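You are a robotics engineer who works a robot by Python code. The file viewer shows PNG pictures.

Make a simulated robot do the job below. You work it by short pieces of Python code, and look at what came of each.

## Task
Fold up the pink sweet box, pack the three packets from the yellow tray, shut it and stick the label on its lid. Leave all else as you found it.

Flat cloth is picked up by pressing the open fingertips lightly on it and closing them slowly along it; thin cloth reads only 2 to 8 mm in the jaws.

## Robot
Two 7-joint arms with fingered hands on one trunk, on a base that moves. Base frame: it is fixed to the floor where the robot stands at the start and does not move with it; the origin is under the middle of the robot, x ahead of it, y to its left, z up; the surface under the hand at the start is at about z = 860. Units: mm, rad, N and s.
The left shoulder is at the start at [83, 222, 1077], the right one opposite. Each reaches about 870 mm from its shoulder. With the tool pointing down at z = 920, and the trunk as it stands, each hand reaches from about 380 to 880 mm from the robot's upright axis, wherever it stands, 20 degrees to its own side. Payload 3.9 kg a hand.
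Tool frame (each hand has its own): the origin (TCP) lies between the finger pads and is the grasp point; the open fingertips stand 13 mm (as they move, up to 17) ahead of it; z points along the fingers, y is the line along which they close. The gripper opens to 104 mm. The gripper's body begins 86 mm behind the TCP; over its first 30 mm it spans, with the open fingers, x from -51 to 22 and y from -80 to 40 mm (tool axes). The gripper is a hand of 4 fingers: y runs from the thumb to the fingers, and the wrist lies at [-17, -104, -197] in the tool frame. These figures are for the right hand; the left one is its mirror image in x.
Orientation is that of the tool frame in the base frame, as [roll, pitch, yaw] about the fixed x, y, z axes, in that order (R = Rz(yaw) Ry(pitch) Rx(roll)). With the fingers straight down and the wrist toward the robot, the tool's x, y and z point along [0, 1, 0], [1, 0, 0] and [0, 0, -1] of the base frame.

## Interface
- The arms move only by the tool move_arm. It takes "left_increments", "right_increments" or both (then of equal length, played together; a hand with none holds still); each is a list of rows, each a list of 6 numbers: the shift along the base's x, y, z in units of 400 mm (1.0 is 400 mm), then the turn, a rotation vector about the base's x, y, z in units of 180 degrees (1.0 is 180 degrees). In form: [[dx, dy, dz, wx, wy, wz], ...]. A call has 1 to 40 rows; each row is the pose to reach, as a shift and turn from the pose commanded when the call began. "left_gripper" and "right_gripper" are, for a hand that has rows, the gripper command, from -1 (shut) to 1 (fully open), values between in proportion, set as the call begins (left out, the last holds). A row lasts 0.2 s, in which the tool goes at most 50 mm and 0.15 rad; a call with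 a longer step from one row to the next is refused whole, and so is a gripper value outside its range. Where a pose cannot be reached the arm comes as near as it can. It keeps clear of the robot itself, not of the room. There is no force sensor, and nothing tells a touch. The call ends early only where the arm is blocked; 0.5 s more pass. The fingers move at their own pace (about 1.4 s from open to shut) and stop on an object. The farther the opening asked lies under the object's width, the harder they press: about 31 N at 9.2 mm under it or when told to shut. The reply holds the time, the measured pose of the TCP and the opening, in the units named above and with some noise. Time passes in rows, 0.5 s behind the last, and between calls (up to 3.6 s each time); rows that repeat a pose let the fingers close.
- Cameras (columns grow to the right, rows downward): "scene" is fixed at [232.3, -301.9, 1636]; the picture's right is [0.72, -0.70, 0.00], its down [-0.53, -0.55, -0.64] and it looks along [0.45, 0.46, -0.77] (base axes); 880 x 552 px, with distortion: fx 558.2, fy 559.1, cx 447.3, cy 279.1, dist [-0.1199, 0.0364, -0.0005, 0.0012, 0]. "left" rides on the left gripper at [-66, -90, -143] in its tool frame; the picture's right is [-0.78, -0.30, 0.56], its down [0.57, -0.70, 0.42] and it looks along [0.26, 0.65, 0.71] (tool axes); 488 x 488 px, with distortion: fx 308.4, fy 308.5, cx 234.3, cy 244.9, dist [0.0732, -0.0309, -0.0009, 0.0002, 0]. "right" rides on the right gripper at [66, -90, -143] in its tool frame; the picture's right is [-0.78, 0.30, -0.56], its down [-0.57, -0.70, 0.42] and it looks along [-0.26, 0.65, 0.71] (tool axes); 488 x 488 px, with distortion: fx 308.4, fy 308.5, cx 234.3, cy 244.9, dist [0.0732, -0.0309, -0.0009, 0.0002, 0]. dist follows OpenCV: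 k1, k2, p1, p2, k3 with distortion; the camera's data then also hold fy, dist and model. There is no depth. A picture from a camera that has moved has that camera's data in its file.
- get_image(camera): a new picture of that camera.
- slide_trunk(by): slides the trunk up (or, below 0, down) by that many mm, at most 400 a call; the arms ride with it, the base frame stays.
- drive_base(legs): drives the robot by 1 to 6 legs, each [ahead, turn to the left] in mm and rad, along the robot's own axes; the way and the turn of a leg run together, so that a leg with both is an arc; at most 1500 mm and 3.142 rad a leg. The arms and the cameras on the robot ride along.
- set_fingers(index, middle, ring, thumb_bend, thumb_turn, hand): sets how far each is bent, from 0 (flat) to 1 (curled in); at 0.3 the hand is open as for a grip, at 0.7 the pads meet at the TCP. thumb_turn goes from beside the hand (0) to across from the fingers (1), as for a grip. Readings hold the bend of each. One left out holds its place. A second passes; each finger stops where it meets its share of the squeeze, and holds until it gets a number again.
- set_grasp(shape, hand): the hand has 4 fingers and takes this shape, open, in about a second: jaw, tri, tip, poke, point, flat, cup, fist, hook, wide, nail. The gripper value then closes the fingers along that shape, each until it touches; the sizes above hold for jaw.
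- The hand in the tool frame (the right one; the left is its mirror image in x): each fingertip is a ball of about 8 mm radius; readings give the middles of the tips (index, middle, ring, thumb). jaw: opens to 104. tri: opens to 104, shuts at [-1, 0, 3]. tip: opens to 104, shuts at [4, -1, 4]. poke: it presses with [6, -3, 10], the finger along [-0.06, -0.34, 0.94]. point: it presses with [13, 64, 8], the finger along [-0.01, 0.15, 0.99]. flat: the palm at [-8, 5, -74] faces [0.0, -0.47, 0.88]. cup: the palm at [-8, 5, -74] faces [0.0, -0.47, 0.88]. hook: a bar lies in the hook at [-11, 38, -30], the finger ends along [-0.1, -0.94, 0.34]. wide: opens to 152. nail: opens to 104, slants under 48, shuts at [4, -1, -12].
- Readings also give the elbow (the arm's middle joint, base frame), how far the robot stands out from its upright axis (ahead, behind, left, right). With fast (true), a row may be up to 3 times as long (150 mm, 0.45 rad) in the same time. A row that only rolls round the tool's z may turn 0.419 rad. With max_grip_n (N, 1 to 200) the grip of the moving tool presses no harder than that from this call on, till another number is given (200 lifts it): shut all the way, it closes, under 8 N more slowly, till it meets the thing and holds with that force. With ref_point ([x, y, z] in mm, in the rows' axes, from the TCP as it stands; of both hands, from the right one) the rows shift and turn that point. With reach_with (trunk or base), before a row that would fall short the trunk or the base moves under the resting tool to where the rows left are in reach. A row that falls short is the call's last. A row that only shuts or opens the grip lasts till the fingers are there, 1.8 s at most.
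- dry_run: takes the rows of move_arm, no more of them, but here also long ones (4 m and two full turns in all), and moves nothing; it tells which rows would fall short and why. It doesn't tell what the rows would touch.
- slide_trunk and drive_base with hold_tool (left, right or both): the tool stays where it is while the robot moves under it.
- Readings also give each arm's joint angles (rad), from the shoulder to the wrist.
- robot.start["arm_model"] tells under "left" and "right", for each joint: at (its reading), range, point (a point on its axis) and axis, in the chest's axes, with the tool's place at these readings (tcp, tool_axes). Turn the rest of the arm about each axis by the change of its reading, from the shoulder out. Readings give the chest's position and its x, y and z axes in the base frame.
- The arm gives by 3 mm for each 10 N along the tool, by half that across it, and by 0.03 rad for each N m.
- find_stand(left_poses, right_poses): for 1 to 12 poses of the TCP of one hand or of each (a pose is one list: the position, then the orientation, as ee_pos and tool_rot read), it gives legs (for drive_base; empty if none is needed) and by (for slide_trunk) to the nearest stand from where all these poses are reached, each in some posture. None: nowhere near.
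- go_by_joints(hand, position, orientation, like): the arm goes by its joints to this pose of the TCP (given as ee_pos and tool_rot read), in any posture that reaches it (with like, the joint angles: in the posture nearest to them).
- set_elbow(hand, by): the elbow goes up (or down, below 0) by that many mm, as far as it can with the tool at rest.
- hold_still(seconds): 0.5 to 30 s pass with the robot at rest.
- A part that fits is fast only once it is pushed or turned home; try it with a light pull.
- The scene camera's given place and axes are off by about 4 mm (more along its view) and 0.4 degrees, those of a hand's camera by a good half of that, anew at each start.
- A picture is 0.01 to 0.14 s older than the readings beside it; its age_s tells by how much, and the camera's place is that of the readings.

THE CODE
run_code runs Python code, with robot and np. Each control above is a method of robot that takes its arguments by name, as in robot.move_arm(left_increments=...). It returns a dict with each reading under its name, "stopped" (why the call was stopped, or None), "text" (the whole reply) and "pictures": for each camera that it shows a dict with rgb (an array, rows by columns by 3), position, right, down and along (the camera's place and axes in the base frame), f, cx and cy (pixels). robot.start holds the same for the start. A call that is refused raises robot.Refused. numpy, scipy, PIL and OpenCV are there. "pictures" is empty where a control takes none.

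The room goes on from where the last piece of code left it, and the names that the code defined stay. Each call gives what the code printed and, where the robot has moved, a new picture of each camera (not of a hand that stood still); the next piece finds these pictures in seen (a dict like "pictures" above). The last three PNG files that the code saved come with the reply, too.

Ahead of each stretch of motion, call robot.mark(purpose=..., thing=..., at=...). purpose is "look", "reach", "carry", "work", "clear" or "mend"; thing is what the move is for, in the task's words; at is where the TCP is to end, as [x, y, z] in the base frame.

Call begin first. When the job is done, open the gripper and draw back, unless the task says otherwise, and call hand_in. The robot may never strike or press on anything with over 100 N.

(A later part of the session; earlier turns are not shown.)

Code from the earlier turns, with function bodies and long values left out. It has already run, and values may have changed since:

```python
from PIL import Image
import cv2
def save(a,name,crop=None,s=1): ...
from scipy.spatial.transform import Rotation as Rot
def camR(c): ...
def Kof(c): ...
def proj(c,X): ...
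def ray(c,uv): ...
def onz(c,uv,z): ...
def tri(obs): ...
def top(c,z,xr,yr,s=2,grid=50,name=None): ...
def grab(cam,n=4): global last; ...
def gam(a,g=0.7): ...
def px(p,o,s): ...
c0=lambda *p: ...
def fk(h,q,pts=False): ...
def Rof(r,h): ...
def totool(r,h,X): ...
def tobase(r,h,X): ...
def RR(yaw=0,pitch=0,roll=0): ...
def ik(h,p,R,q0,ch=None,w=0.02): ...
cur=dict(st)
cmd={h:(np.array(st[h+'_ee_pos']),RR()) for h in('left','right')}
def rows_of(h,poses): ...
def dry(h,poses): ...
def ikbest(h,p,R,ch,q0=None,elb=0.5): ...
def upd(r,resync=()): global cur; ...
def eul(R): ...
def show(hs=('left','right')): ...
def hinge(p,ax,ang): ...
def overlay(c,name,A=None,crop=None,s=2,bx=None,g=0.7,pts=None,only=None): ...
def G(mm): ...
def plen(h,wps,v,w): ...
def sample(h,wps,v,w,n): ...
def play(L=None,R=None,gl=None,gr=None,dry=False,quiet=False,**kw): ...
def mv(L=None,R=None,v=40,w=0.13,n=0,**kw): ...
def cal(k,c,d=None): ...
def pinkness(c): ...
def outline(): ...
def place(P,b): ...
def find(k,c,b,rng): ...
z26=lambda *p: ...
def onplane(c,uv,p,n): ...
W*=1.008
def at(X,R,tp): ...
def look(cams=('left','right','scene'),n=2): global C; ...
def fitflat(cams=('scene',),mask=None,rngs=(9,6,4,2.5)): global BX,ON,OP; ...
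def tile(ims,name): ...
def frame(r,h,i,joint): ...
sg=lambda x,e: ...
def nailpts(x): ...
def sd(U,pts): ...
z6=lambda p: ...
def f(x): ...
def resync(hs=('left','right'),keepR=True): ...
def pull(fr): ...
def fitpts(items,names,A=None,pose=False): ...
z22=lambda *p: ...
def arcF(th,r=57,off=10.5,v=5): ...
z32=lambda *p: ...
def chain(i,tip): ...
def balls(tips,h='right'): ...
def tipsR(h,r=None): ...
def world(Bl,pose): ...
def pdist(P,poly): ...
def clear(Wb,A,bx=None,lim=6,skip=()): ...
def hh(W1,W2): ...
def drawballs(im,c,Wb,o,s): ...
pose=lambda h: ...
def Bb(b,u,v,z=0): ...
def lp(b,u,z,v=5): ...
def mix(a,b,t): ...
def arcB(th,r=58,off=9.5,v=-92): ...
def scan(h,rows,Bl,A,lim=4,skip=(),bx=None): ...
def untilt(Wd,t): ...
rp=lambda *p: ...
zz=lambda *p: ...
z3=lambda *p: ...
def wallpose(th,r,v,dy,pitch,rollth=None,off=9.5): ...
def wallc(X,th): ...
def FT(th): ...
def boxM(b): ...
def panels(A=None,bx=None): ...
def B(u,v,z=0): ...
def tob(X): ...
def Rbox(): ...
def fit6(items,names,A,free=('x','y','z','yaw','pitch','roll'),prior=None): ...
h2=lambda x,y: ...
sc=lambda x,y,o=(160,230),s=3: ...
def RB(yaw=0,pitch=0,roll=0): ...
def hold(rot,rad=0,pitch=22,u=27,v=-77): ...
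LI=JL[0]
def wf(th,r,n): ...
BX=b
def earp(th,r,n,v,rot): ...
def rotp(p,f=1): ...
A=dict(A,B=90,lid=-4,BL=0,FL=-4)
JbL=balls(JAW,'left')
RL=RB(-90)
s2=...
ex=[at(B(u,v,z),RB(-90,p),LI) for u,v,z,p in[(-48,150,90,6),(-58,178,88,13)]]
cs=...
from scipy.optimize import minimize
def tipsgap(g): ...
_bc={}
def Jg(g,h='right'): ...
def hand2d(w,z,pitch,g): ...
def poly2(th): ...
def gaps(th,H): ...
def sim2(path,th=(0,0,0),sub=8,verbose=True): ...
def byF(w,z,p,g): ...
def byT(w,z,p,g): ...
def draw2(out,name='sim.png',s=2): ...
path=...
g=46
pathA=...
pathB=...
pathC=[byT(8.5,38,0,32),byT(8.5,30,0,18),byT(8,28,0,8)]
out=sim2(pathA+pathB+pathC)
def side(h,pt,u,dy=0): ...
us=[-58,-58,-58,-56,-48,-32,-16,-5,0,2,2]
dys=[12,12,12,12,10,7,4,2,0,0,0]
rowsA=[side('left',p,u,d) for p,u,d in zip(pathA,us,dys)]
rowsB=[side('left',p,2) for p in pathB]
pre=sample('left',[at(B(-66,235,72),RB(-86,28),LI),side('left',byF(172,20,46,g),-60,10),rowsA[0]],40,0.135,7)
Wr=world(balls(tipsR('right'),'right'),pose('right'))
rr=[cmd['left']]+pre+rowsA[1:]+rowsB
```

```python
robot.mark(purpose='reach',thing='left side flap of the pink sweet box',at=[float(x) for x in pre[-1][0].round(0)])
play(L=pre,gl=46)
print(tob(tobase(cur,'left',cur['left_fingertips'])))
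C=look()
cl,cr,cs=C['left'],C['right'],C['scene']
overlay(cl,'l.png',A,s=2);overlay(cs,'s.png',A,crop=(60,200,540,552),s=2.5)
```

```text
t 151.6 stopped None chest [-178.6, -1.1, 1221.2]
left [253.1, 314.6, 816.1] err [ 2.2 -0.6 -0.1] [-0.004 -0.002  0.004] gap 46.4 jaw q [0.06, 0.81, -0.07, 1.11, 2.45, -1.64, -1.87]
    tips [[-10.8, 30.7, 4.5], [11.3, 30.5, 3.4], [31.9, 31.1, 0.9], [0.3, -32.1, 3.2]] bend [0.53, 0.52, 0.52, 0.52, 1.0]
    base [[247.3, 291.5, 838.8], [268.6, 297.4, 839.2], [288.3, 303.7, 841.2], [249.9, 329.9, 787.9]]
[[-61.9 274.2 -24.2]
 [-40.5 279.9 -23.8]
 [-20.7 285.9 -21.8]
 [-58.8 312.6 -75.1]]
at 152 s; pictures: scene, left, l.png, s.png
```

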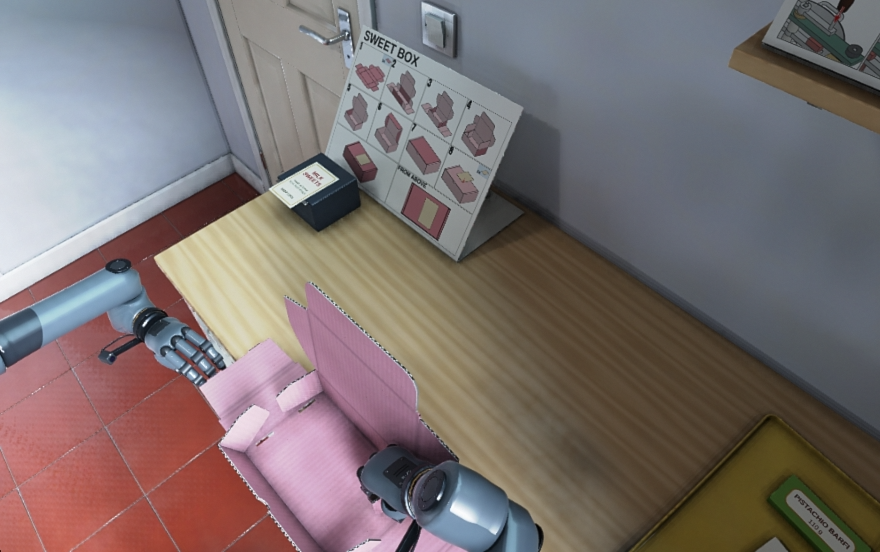

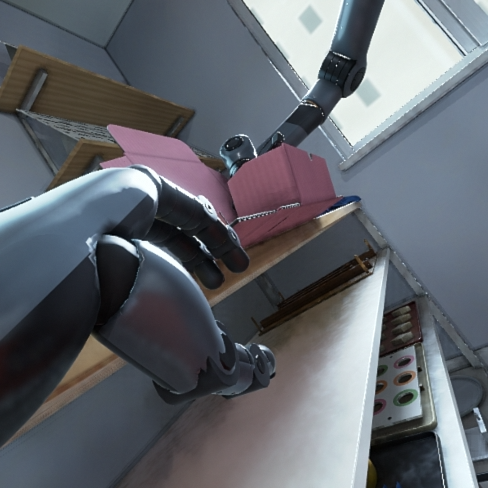

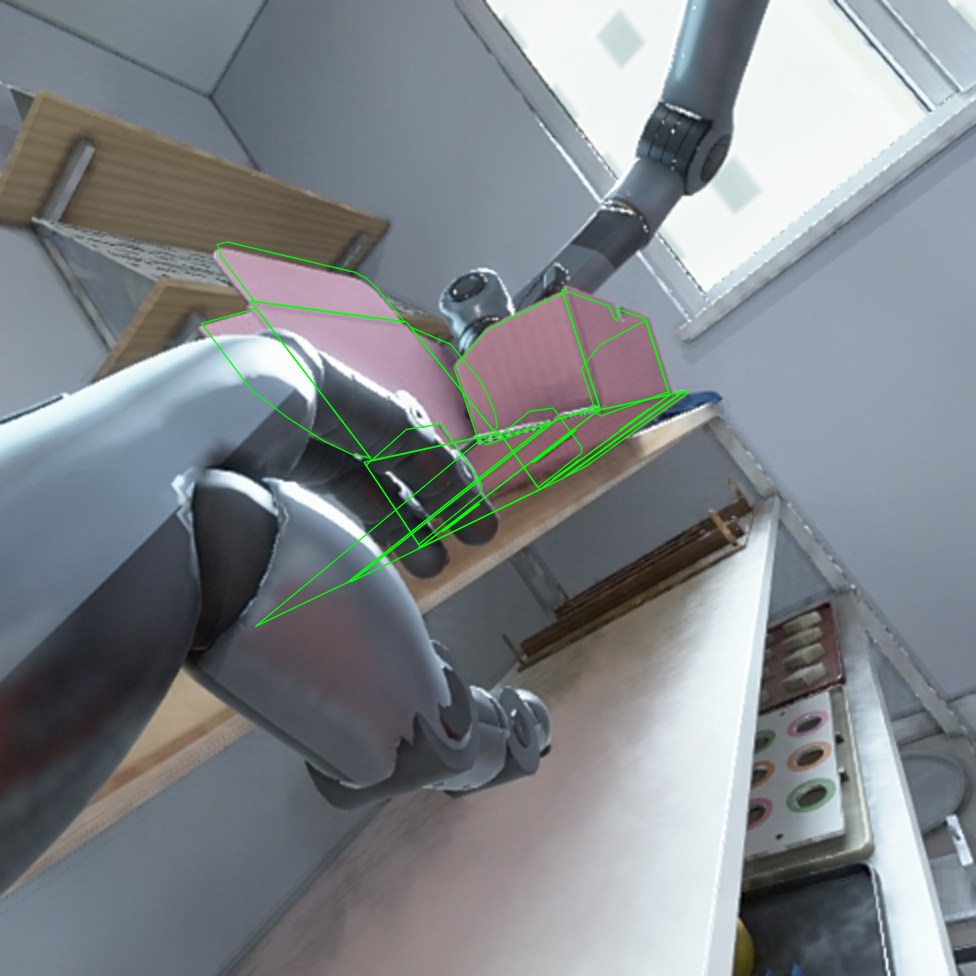

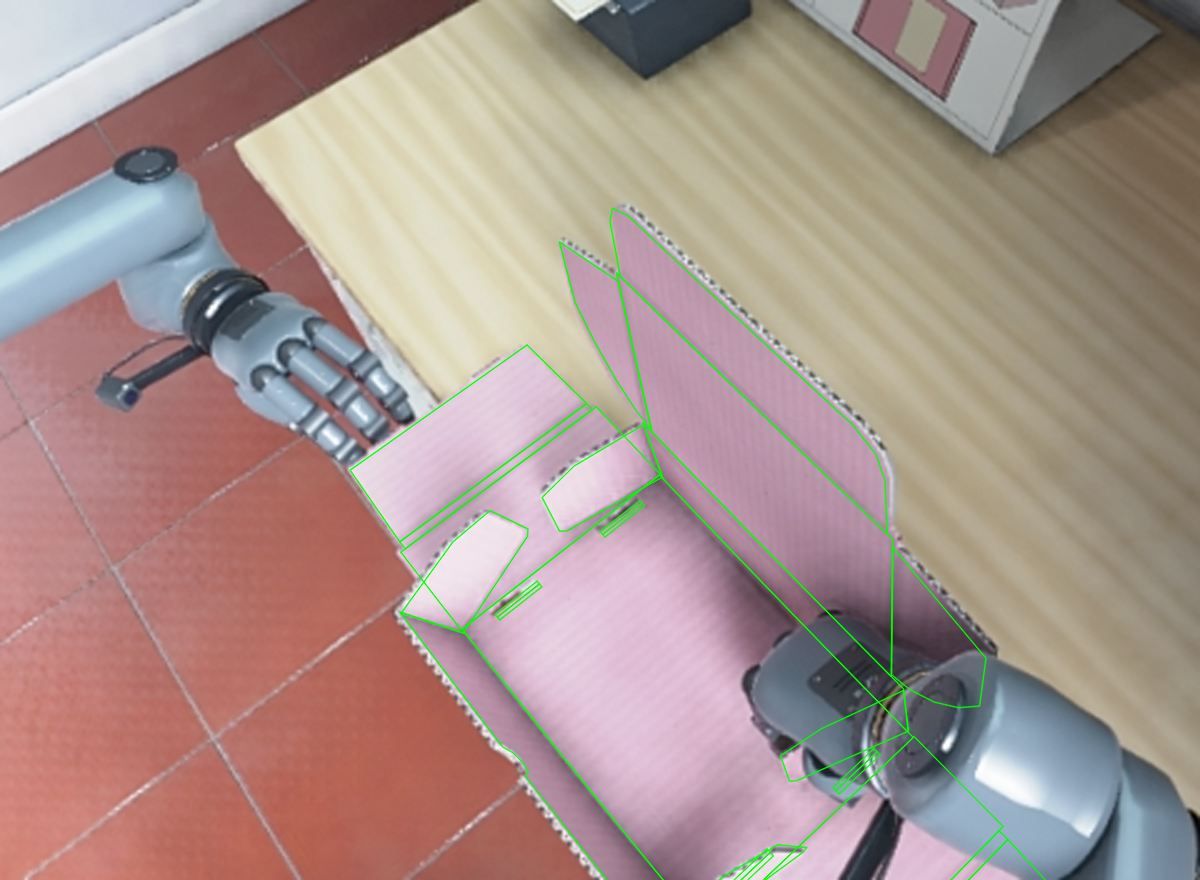

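```python
pathA[1]=byF(128,-37,56,g);pathA[2]=byF(122,-6,56,g)
rowsA=[side('left',p,u,d) for p,u,d in zip(pathA,us,dys)]
robot.mark(purpose='work',thing='left side wall of the pink sweet box',at=[float(x) for x in rowsA[-1][0].round(0)])
play(L=rowsA[1:7]); show(['right'])
C=look()
cl,cr,cs=C['left'],C['right'],C['scene']
A.update(L1=60,L2=17,L3=13)
overlay(cl,'l.png',A,s=2);overlay(cr,'r.png',A,s=2);overlay(cs,'s.png',A,crop=(160,230,540,552),s=3)
```

```text
t 153.3 stopped None chest [-179.0, -0.5, 1221.7]
left [291.3, 199.6, 922.6] err [-2.8 -0.8 -0.5] [-0.003  0.001 -0.002] gap 45.4 jaw q [0.11, 0.78, -0.1, 1.5, 2.45, -1.44, -1.59]
    tips [[-10.8, 30.7, 4.5], [10.2, 29.2, 4.5], [31.9, 31.1, 0.9], [0.3, -32.1, 3.2]] bend [0.53, 0.52, 0.52, 0.52, 1.0]
    base [[282.1, 178.8, 946.3], [303.0, 181.2, 945.0], [324.5, 185.0, 948.5], [290.5, 213.8, 893.6]]
t 153.3 stopped None chest [-179.0, -0.5, 1221.7]
right [339.6, -77.3, 874.7] err [ 0.9 -1.3  8.7] [ 0.004 -0.022 -0.001] gap 0.0 jaw q [0.85, 0.9, -1.06, 1.42, -1.28, 1.03, 2.01]
    tips [[6.8, 8.3, 3.5], [-11.0, 3.2, 2.9], [-29.5, -0.6, -1.6], [1.5, -6.6, 1.6]] bend [0.7, 0.71, 0.73, 0.7, 1.0]
    base [[332.9, -68.8, 871.6], [350.5, -74.4, 871.3], [369.1, -78.7, 874.9], [337.9, -83.9, 873.1]]
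at 153 s; pictures: scene, left, l.png, r.png, s.png
```

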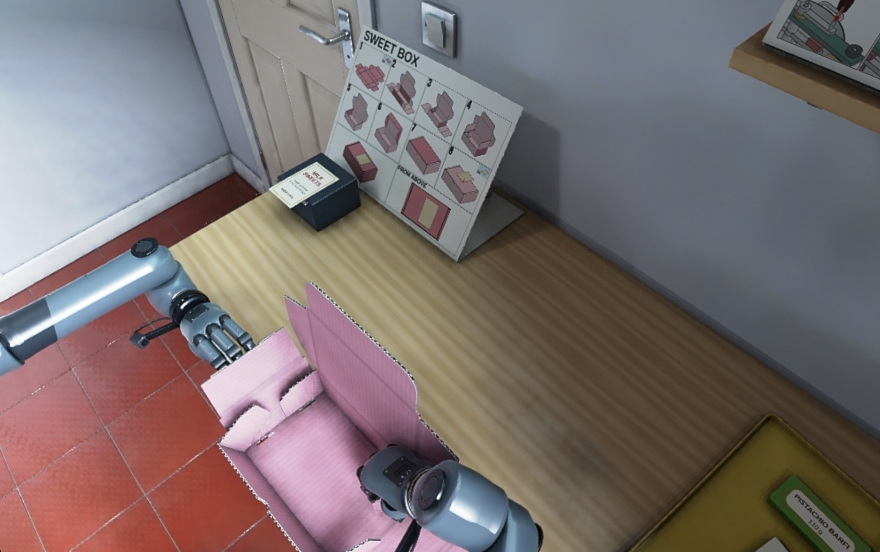

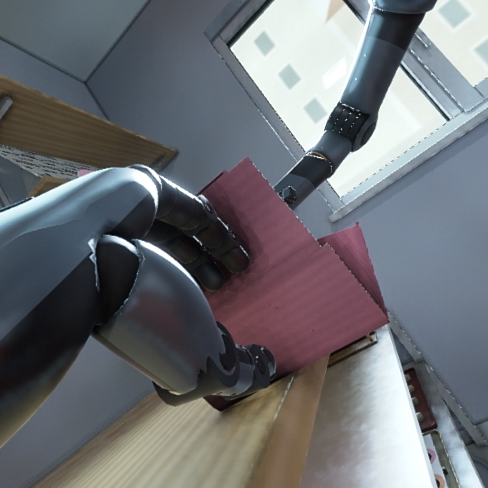

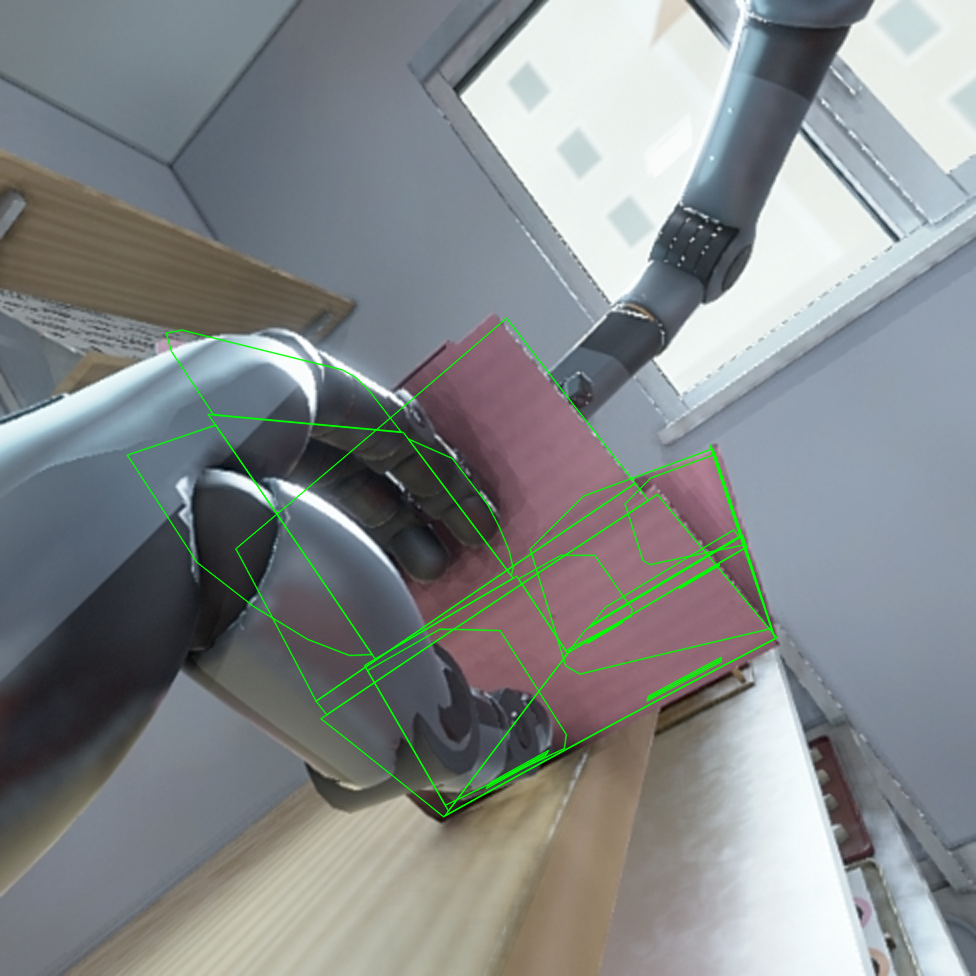

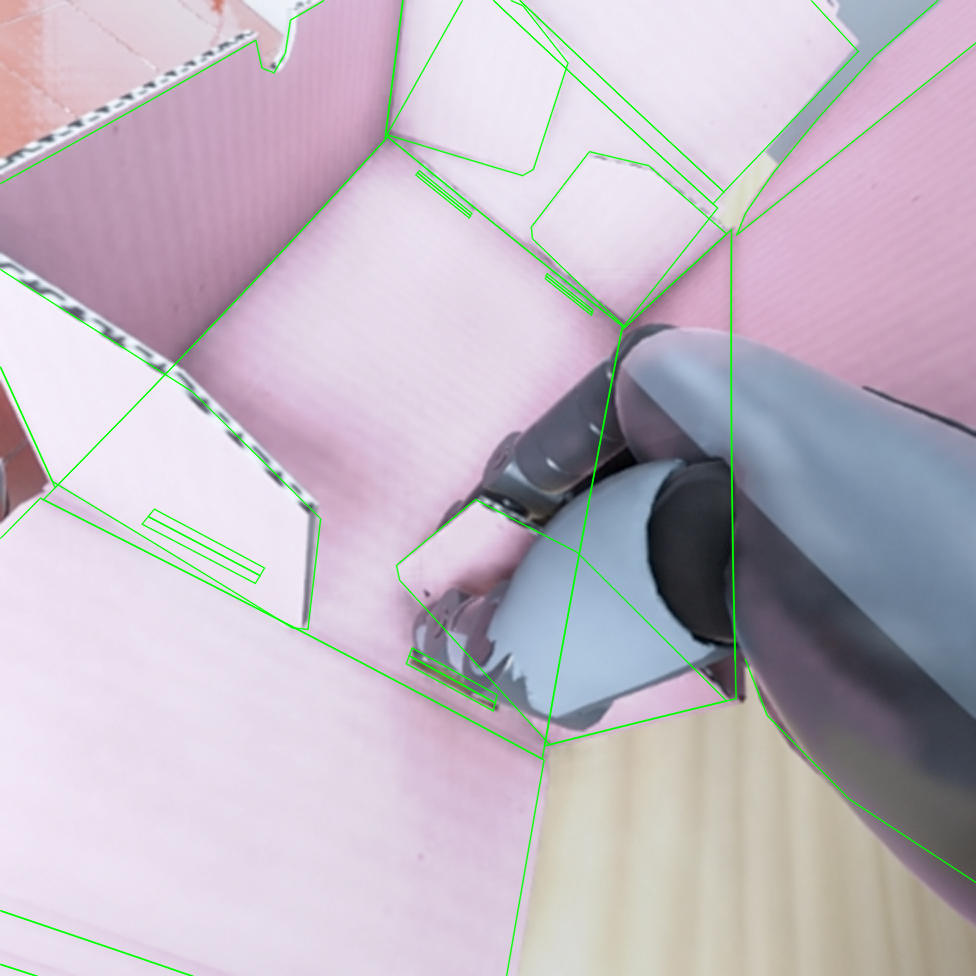

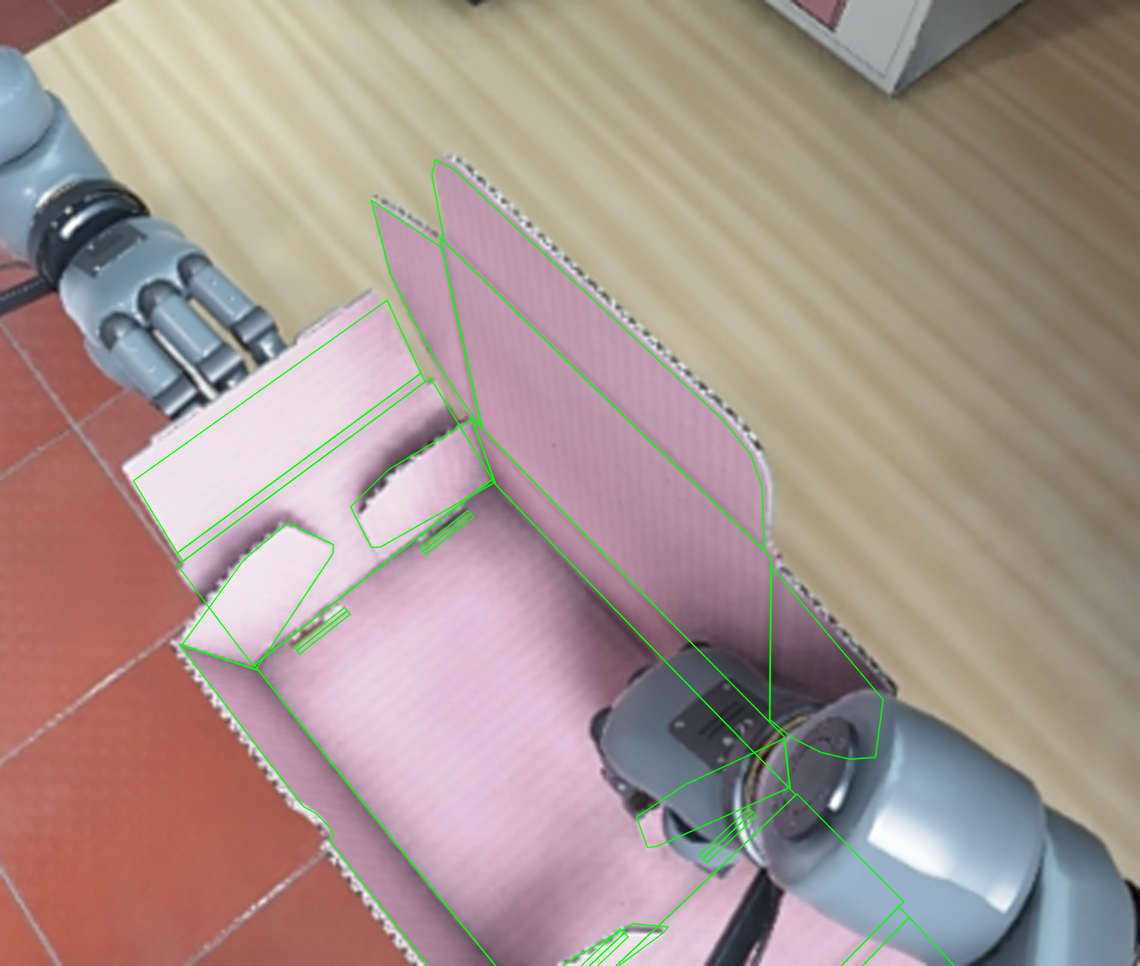

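```python
play(L=rowsA[7:]+rowsB[:2]); show(['right'])
print(tob(tobase(cur,'left',cur['left_fingertips'])))
C=look()
cl,cr,cs=C['left'],C['right'],C['scene']
A.update(L1=90,L2=44,L3=39,FL=90,BL=90,F=75)
overlay(cl,'l.png',A,s=2);overlay(cr,'r.png',A,s=2);overlay(cs,'s.png',A,crop=(160,230,540,552),s=3)
```

```text
t 155.0 stopped None chest [-179.1, -0.3, 1222.8]
left [313.7, 121.1, 934.3] err [0.8 2.1 1.2] [-0.008 -0.005  0.004] gap 46.7 jaw q [0.28, 0.86, -0.3, 1.75, 2.18, -1.19, -1.32]
    tips [[-10.2, 31.2, 3.4], [11.2, 31.0, 4.3], [31.9, 31.1, 0.9], [-0.2, -33.0, 3.5]] bend [0.52, 0.53, 0.52, 0.52, 1.0]
    base [[303.8, 95.0, 951.9], [325.2, 94.9, 951.2], [345.8, 97.3, 954.0], [313.3, 143.9, 910.2]]
t 155.0 stopped None chest [-179.1, -0.3, 1222.8]
right [339.6, -77.3, 874.7] err [ 0.9 -1.3  8.7] [ 0.004 -0.022 -0.001] gap 0.0 jaw q [0.85, 0.9, -1.06, 1.42, -1.28, 1.03, 2.01]
    tips [[6.8, 8.3, 3.5], [-11.0, 3.2, 2.9], [-29.5, -0.6, -1.6], [1.5, -6.6, 1.6]] bend [0.7, 0.71, 0.73, 0.7, 1.0]
    base [[332.9, -68.8, 871.6], [350.5, -74.4, 871.3], [369.1, -78.7, 874.9], [337.9, -83.9, 873.1]]
[[ -7.4  77.1  88.9]
 [ 14.   76.7  88.2]
 [ 34.7  79.   91. ]
 [  2.6 125.9  47.2]]
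at 155 s; pictures: scene, left, l.png, r.png, s.png
```

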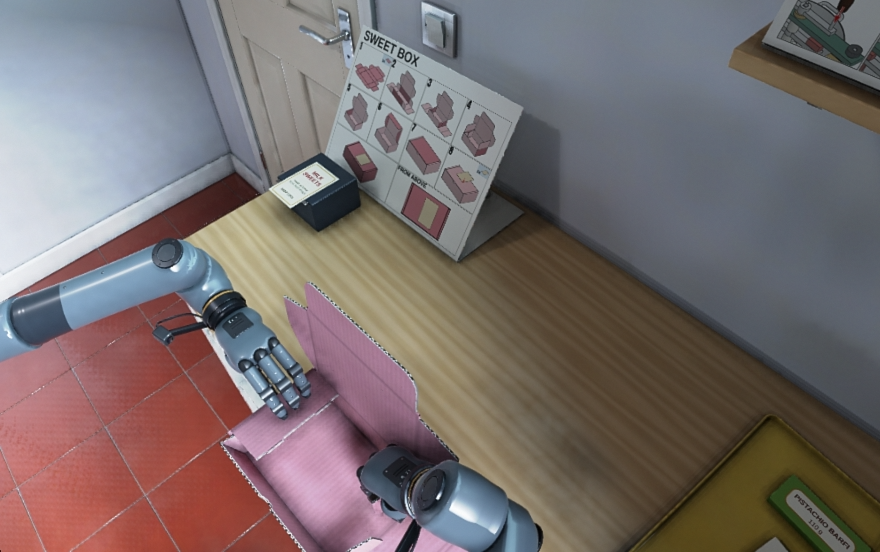

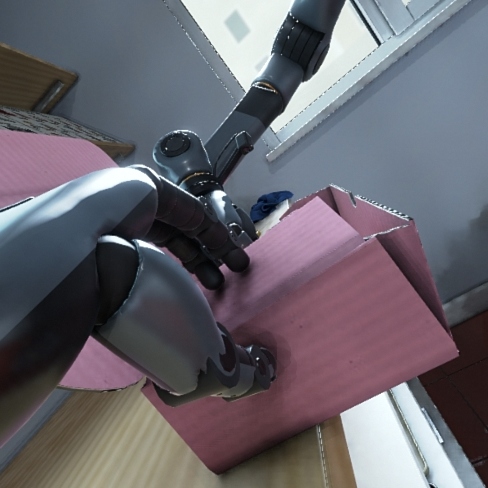

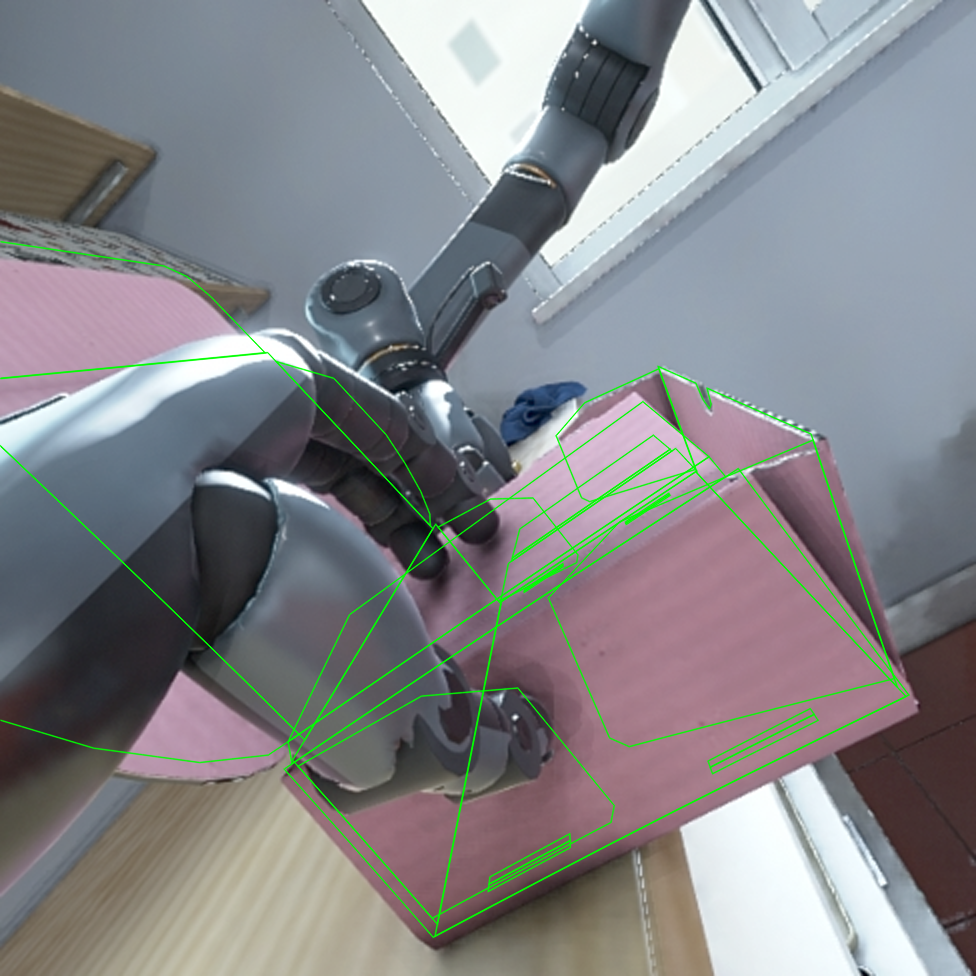

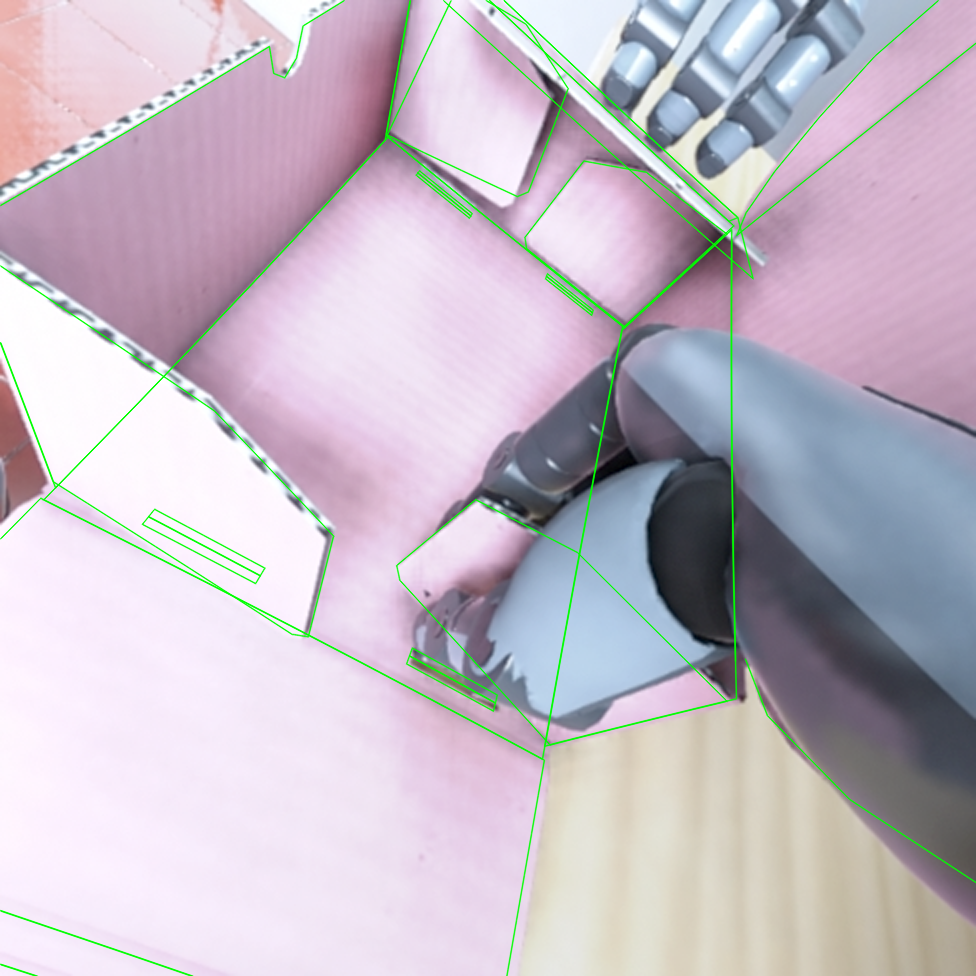

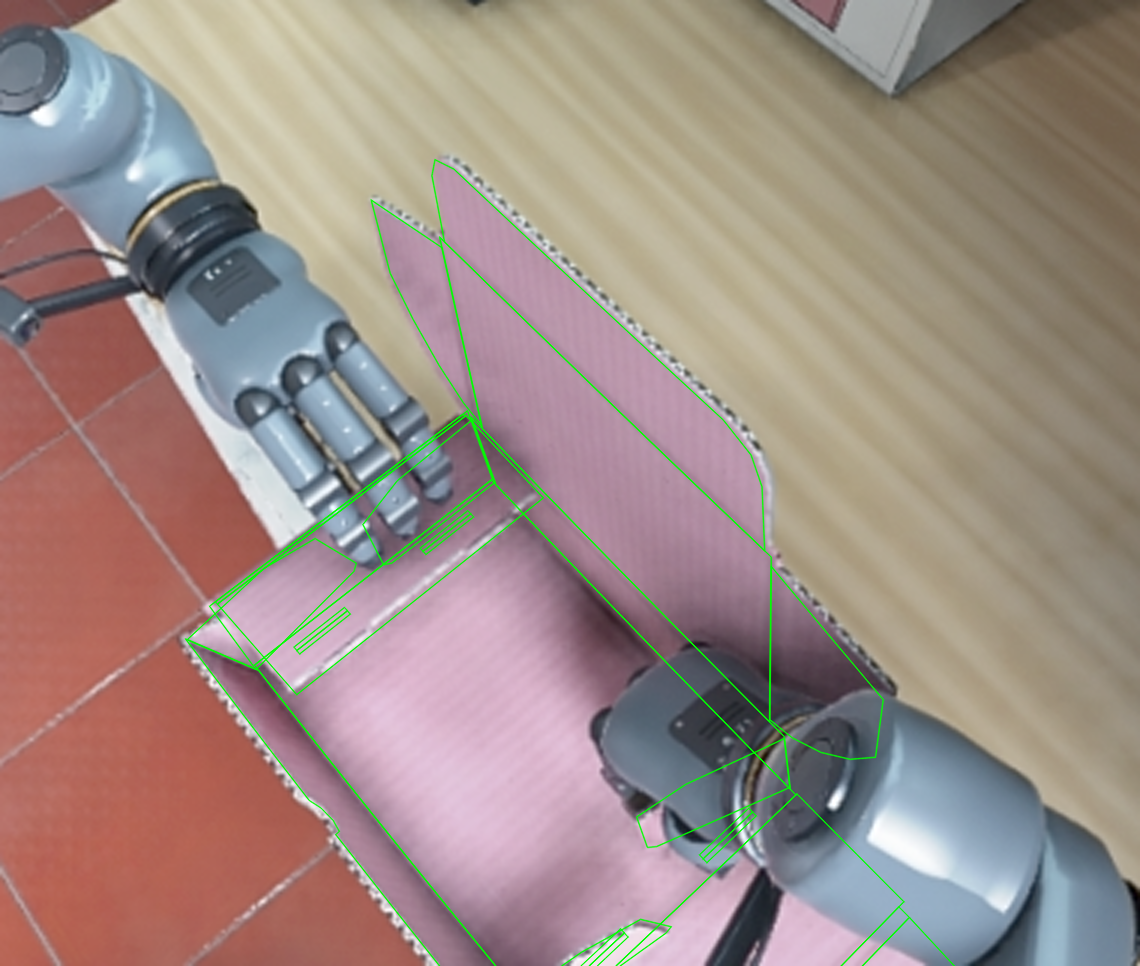

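```python
play(L=rowsB[2:]); show(['right'])
print(tob(tobase(cur,'left',cur['left_fingertips'])))
C=look()
cl,cr,cs=C['left'],C['right'],C['scene']
A.update(L1=90,L2=66,L3=62,FL=92,BL=90,F=78)
overlay(cl,'l.png',A,s=2);overlay(cr,'r.png',A,s=2,only=['F','L3']);overlay(cs,'s.png',A,crop=(160,230,540,552),s=3)
```

```text
!!! stopped stopped in row 5 (left hand): the arm was blocked; the commanded pose is now the measured one
t 156.6 stopped stopped in row 5 (left hand): the arm was blocked; the commanded pose is now the measured one chest [-178.2, 0.7, 1219.9]
left [319.1, 107.8, 942.4] err [ 6.1 -1.9 31.3] [-0.092 -0.021  0.002] gap 42.5 jaw q [0.58, 1.03, -0.62, 2.01, 1.69, -1.13, -0.77]
    tips [[-9.8, 29.8, 4.5], [12.0, 35.3, 6.5], [32.1, 29.6, 0.8], [-1.1, -31.5, 2.8]] bend [0.52, 0.48, 0.53, 0.54, 1.0]
    base [[309.7, 77.5, 941.5], [331.6, 72.1, 940.7], [351.5, 78.8, 946.0], [317.7, 138.7, 935.6]]
right [343.5, -77.8, 875.3] err [ 4.8 -1.8  9.3] [ 0.009 -0.034 -0.007] gap 0.0 jaw q [0.85, 0.91, -1.06, 1.42, -1.28, 1.02, 2.01]
    tips [[6.8, 8.3, 3.5], [-11.0, 3.2, 2.9], [-29.2, -0.5, -1.2], [1.5, -6.6, 1.6]] bend [0.7, 0.71, 0.72, 0.7, 1.0]
    base [[336.8, -69.3, 872.1], [354.5, -74.9, 872.0], [372.7, -79.2, 875.4], [341.7, -84.3, 873.7]]
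Traceback (most recent call last):
  File "code102", line 1, in <module>
    play(L=rowsB[2:]); show(['right'])
    ~~~~^^^^^^^^^^^^^
  File "code13", line 30, in play
    print('!!! stopped',r['stopped']); show(); upd(r,[h for h,x in(('left',L),('right',R)) if x is not None]); raise RuntimeError('stopped')
                                                                                                               ^^^^^^^^^^^^^^^^^^^^^^^^^^^^^
RuntimeError: stopped
at 157 s; pictures: scene, right, left
```

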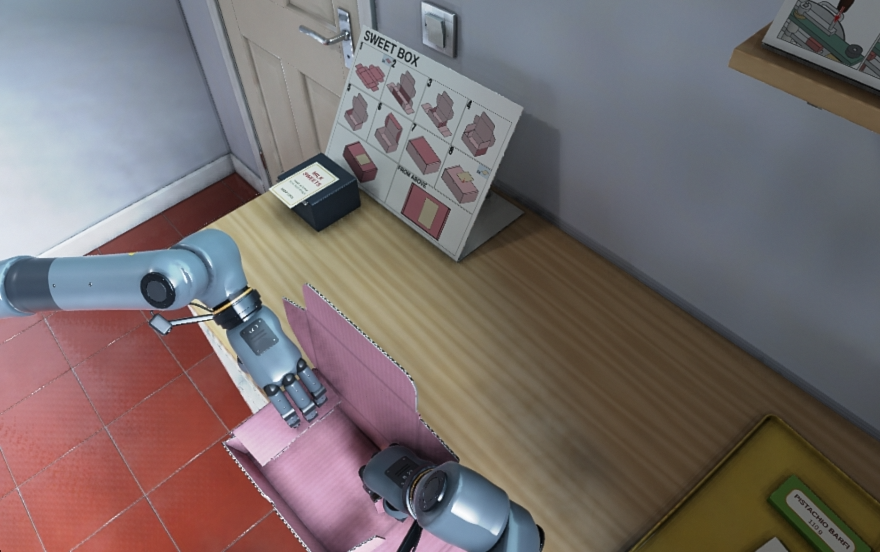

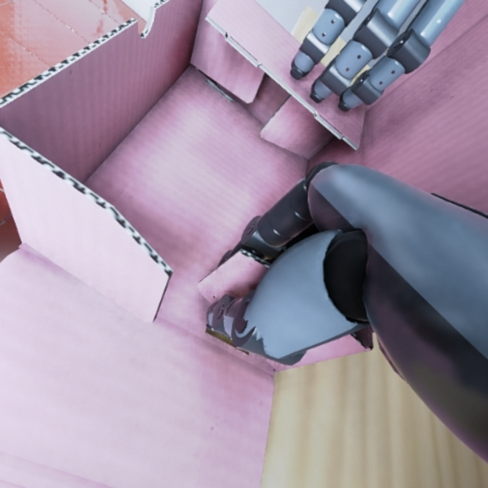

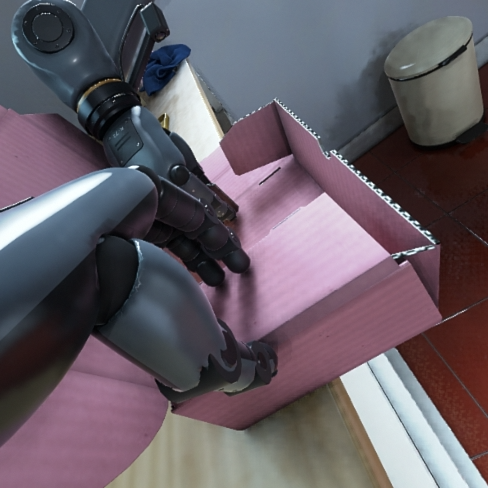

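```python
resync(['left'],keepR=False)
print(tob(tobase(cur,'left',cur['left_fingertips'])))
C=look(n=4)
cl,cr,cs=C['left'],C['right'],C['scene']
A.update(L1=85,L2=55,L3=50,FL=95,BL=115,F=72)
overlay(cl,'l.png',None,s=4,crop=(200,150,460,440));overlay(cr,'r.png',None,s=5,crop=(170,0,400,190));overlay(cs,'s.png',None,crop=(200,350,380,500),s=6)
```

```text
resync left [318.2 108.3 937.2] [319.1, 107.8, 942.4]
[[ -1.7  59.6  78.5]
 [ 20.2  53.9  77.7]
 [ 40.1  60.3  83. ]
 [  7.  120.6  72.6]]
at 157 s; pictures: scene, l.png, r.png, s.png
```

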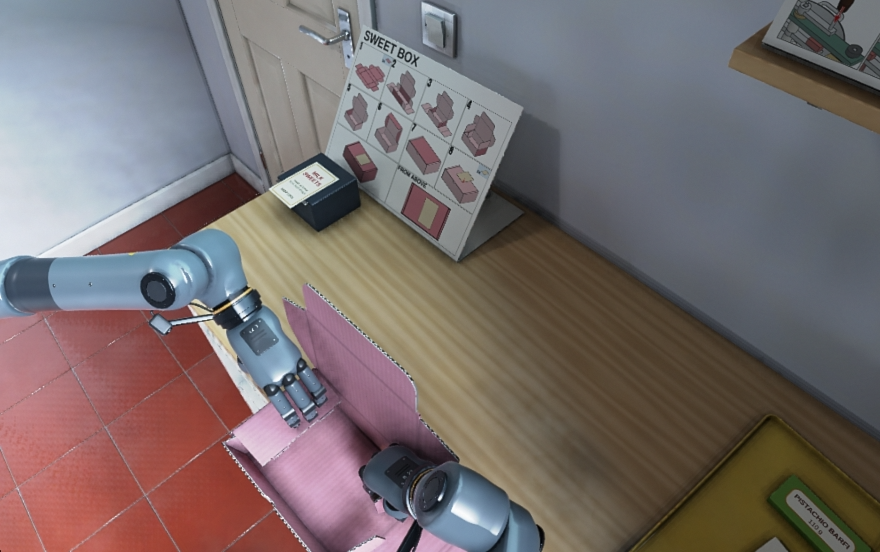

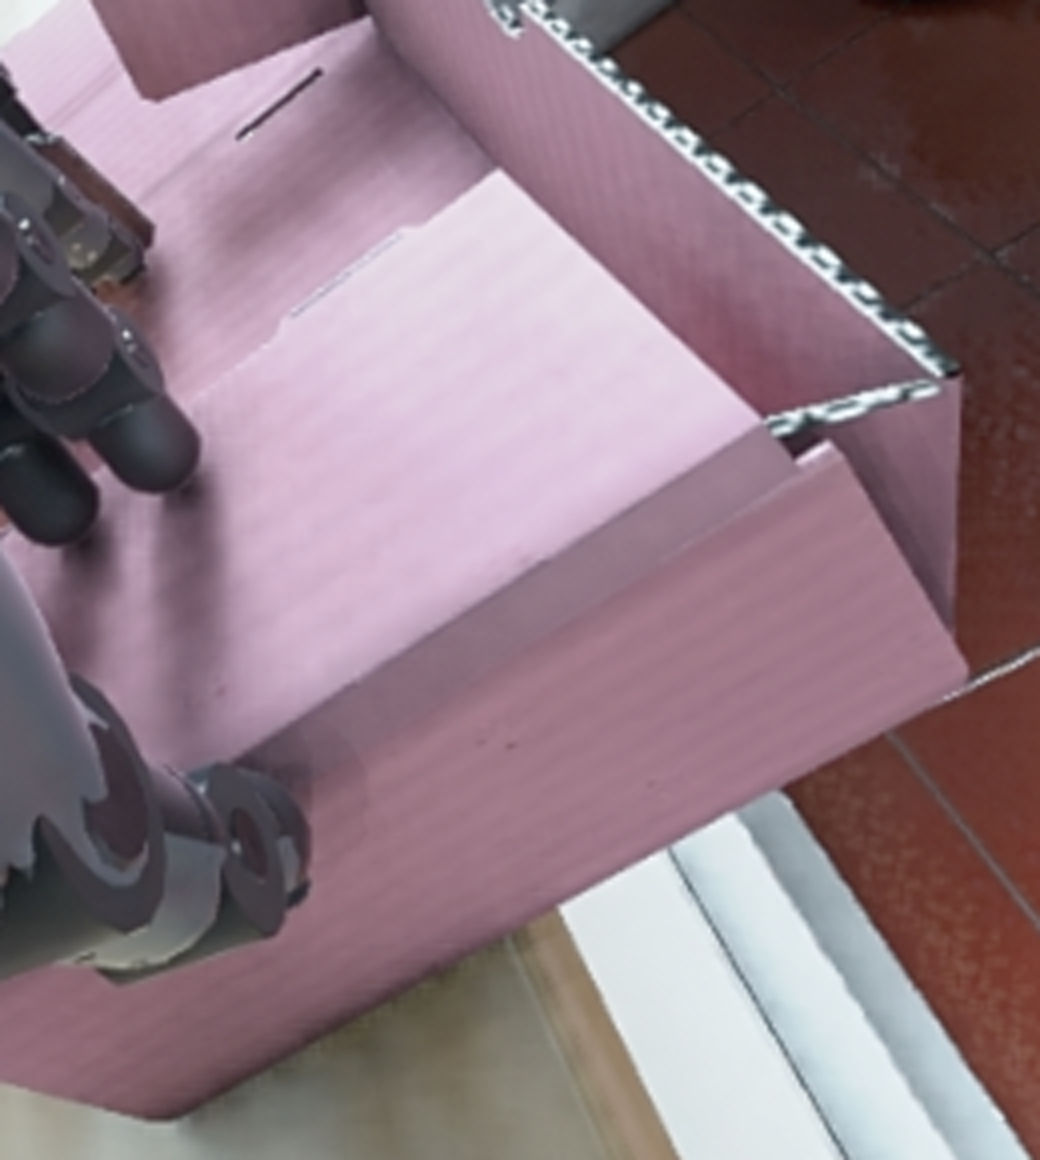

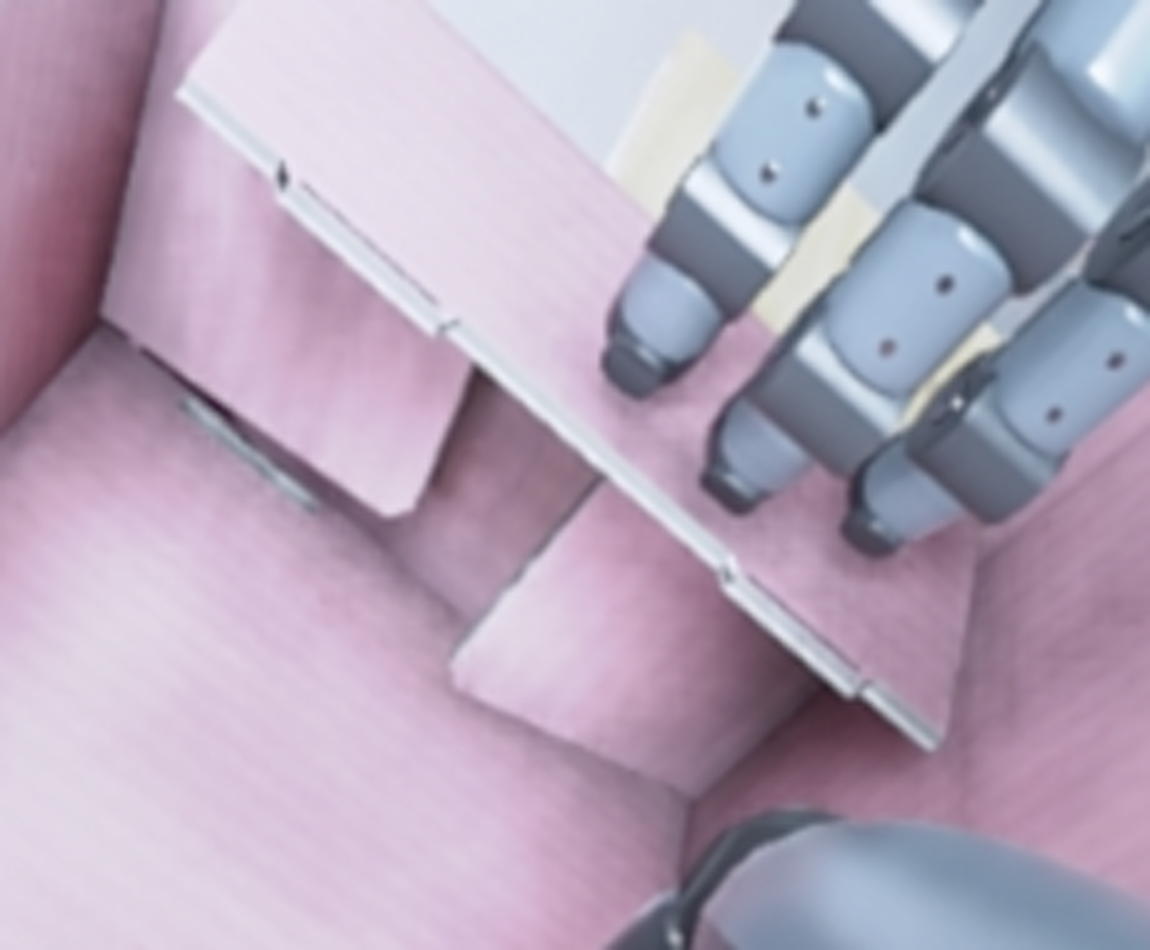

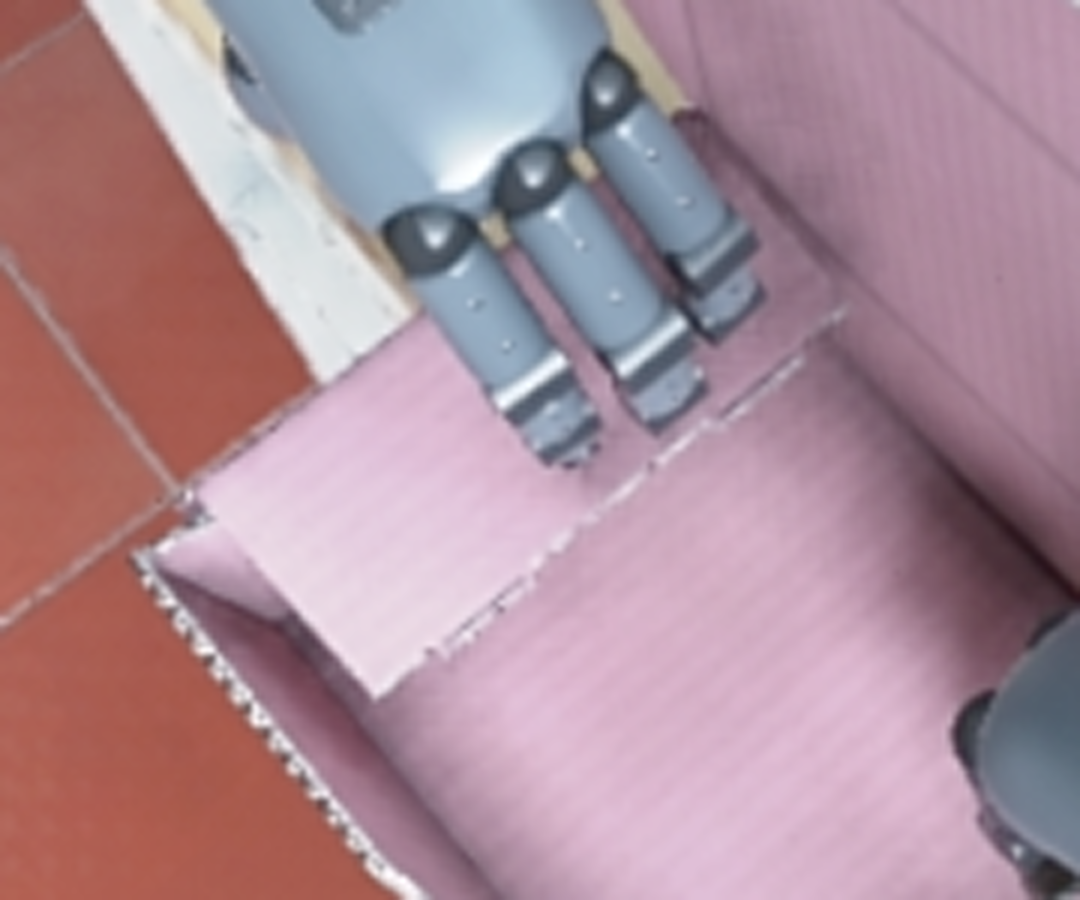

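```python
r5=lambda x,y:np.array([x+.5,y+.5])/5-.5+[170,0]
l4=lambda x,y:np.array([x+.5,y+.5])/4-.5+[200,150]
s6=lambda x,y:np.array([x+.5,y+.5])/6-.5+[200,350]
it=[(cr,'L3',1,r5(180,92)),(cr,'L3',2,r5(937,746)),(cr,'BL',1,r5(455,682)),(cr,'BL',0,r5(690,796)),(cr,'FL',1,r5(388,516)),(cr,'FL',0,r5(103,314)),(cr,'slotcL-1',1,r5(185,400)),(cr,'slotcL-1',0,r5(317,506)),
(cl,'L3',1,l4(499,170)),(cl,'L3',0,l4(762,420)),(cl,'L1',1,l4(832,445)),(cl,'L1',0,l4(968,676)),(cl,'L1',3,l4(165,1120)),(cl,'F',1+1,l4(957,372)),(cl,'slotcR-1',1,l4(320,72)),(cl,'slotcR-1',0,l4(238,139)),
(cs,'L3',1,s6(376,696)),(cs,'L3',2,s6(848,312)),(cs,'F',2,s6(142,556)),(cs,'lid',2,np.array([305.,311])),(cr,'slotcR1',0,np.array([206.5,330])),(cr,'B',3,np.array([371.,348]))]
A2,b2=fit6(it,['F','B','L1','L2','L3','FL','BL'],A)
overlay(cl,'l.png',A2,s=4,crop=(200,150,460,440),bx=b2);overlay(cr,'r.png',A2,s=3,crop=(100,0,420,400),bx=b2);overlay(cs,'s.png',A2,crop=(200,270,480,552),s=4,bx=b2)
```

```text
{'F': 75.7, 'B': 90.0, 'L1': 90.2, 'L2': 50.3, 'L3': 45.1, 'FL': 109.0, 'BL': 112.7} {'x': 313.4, 'y': 17.3, 'z': 864.1, 'yaw': 1.4, 'pitch': -0.2, 'roll': 0.1} res [1.2 0.8 0.8 2.5 0.2 0.6 1.9 2.3 1.4 0.5 1.3 1.  0.8 3.3 1.  1.4 0.9 2.3
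 1.4 2.9 5.9 4.7]
at 157 s; pictures: l.png, r.png, s.png
```

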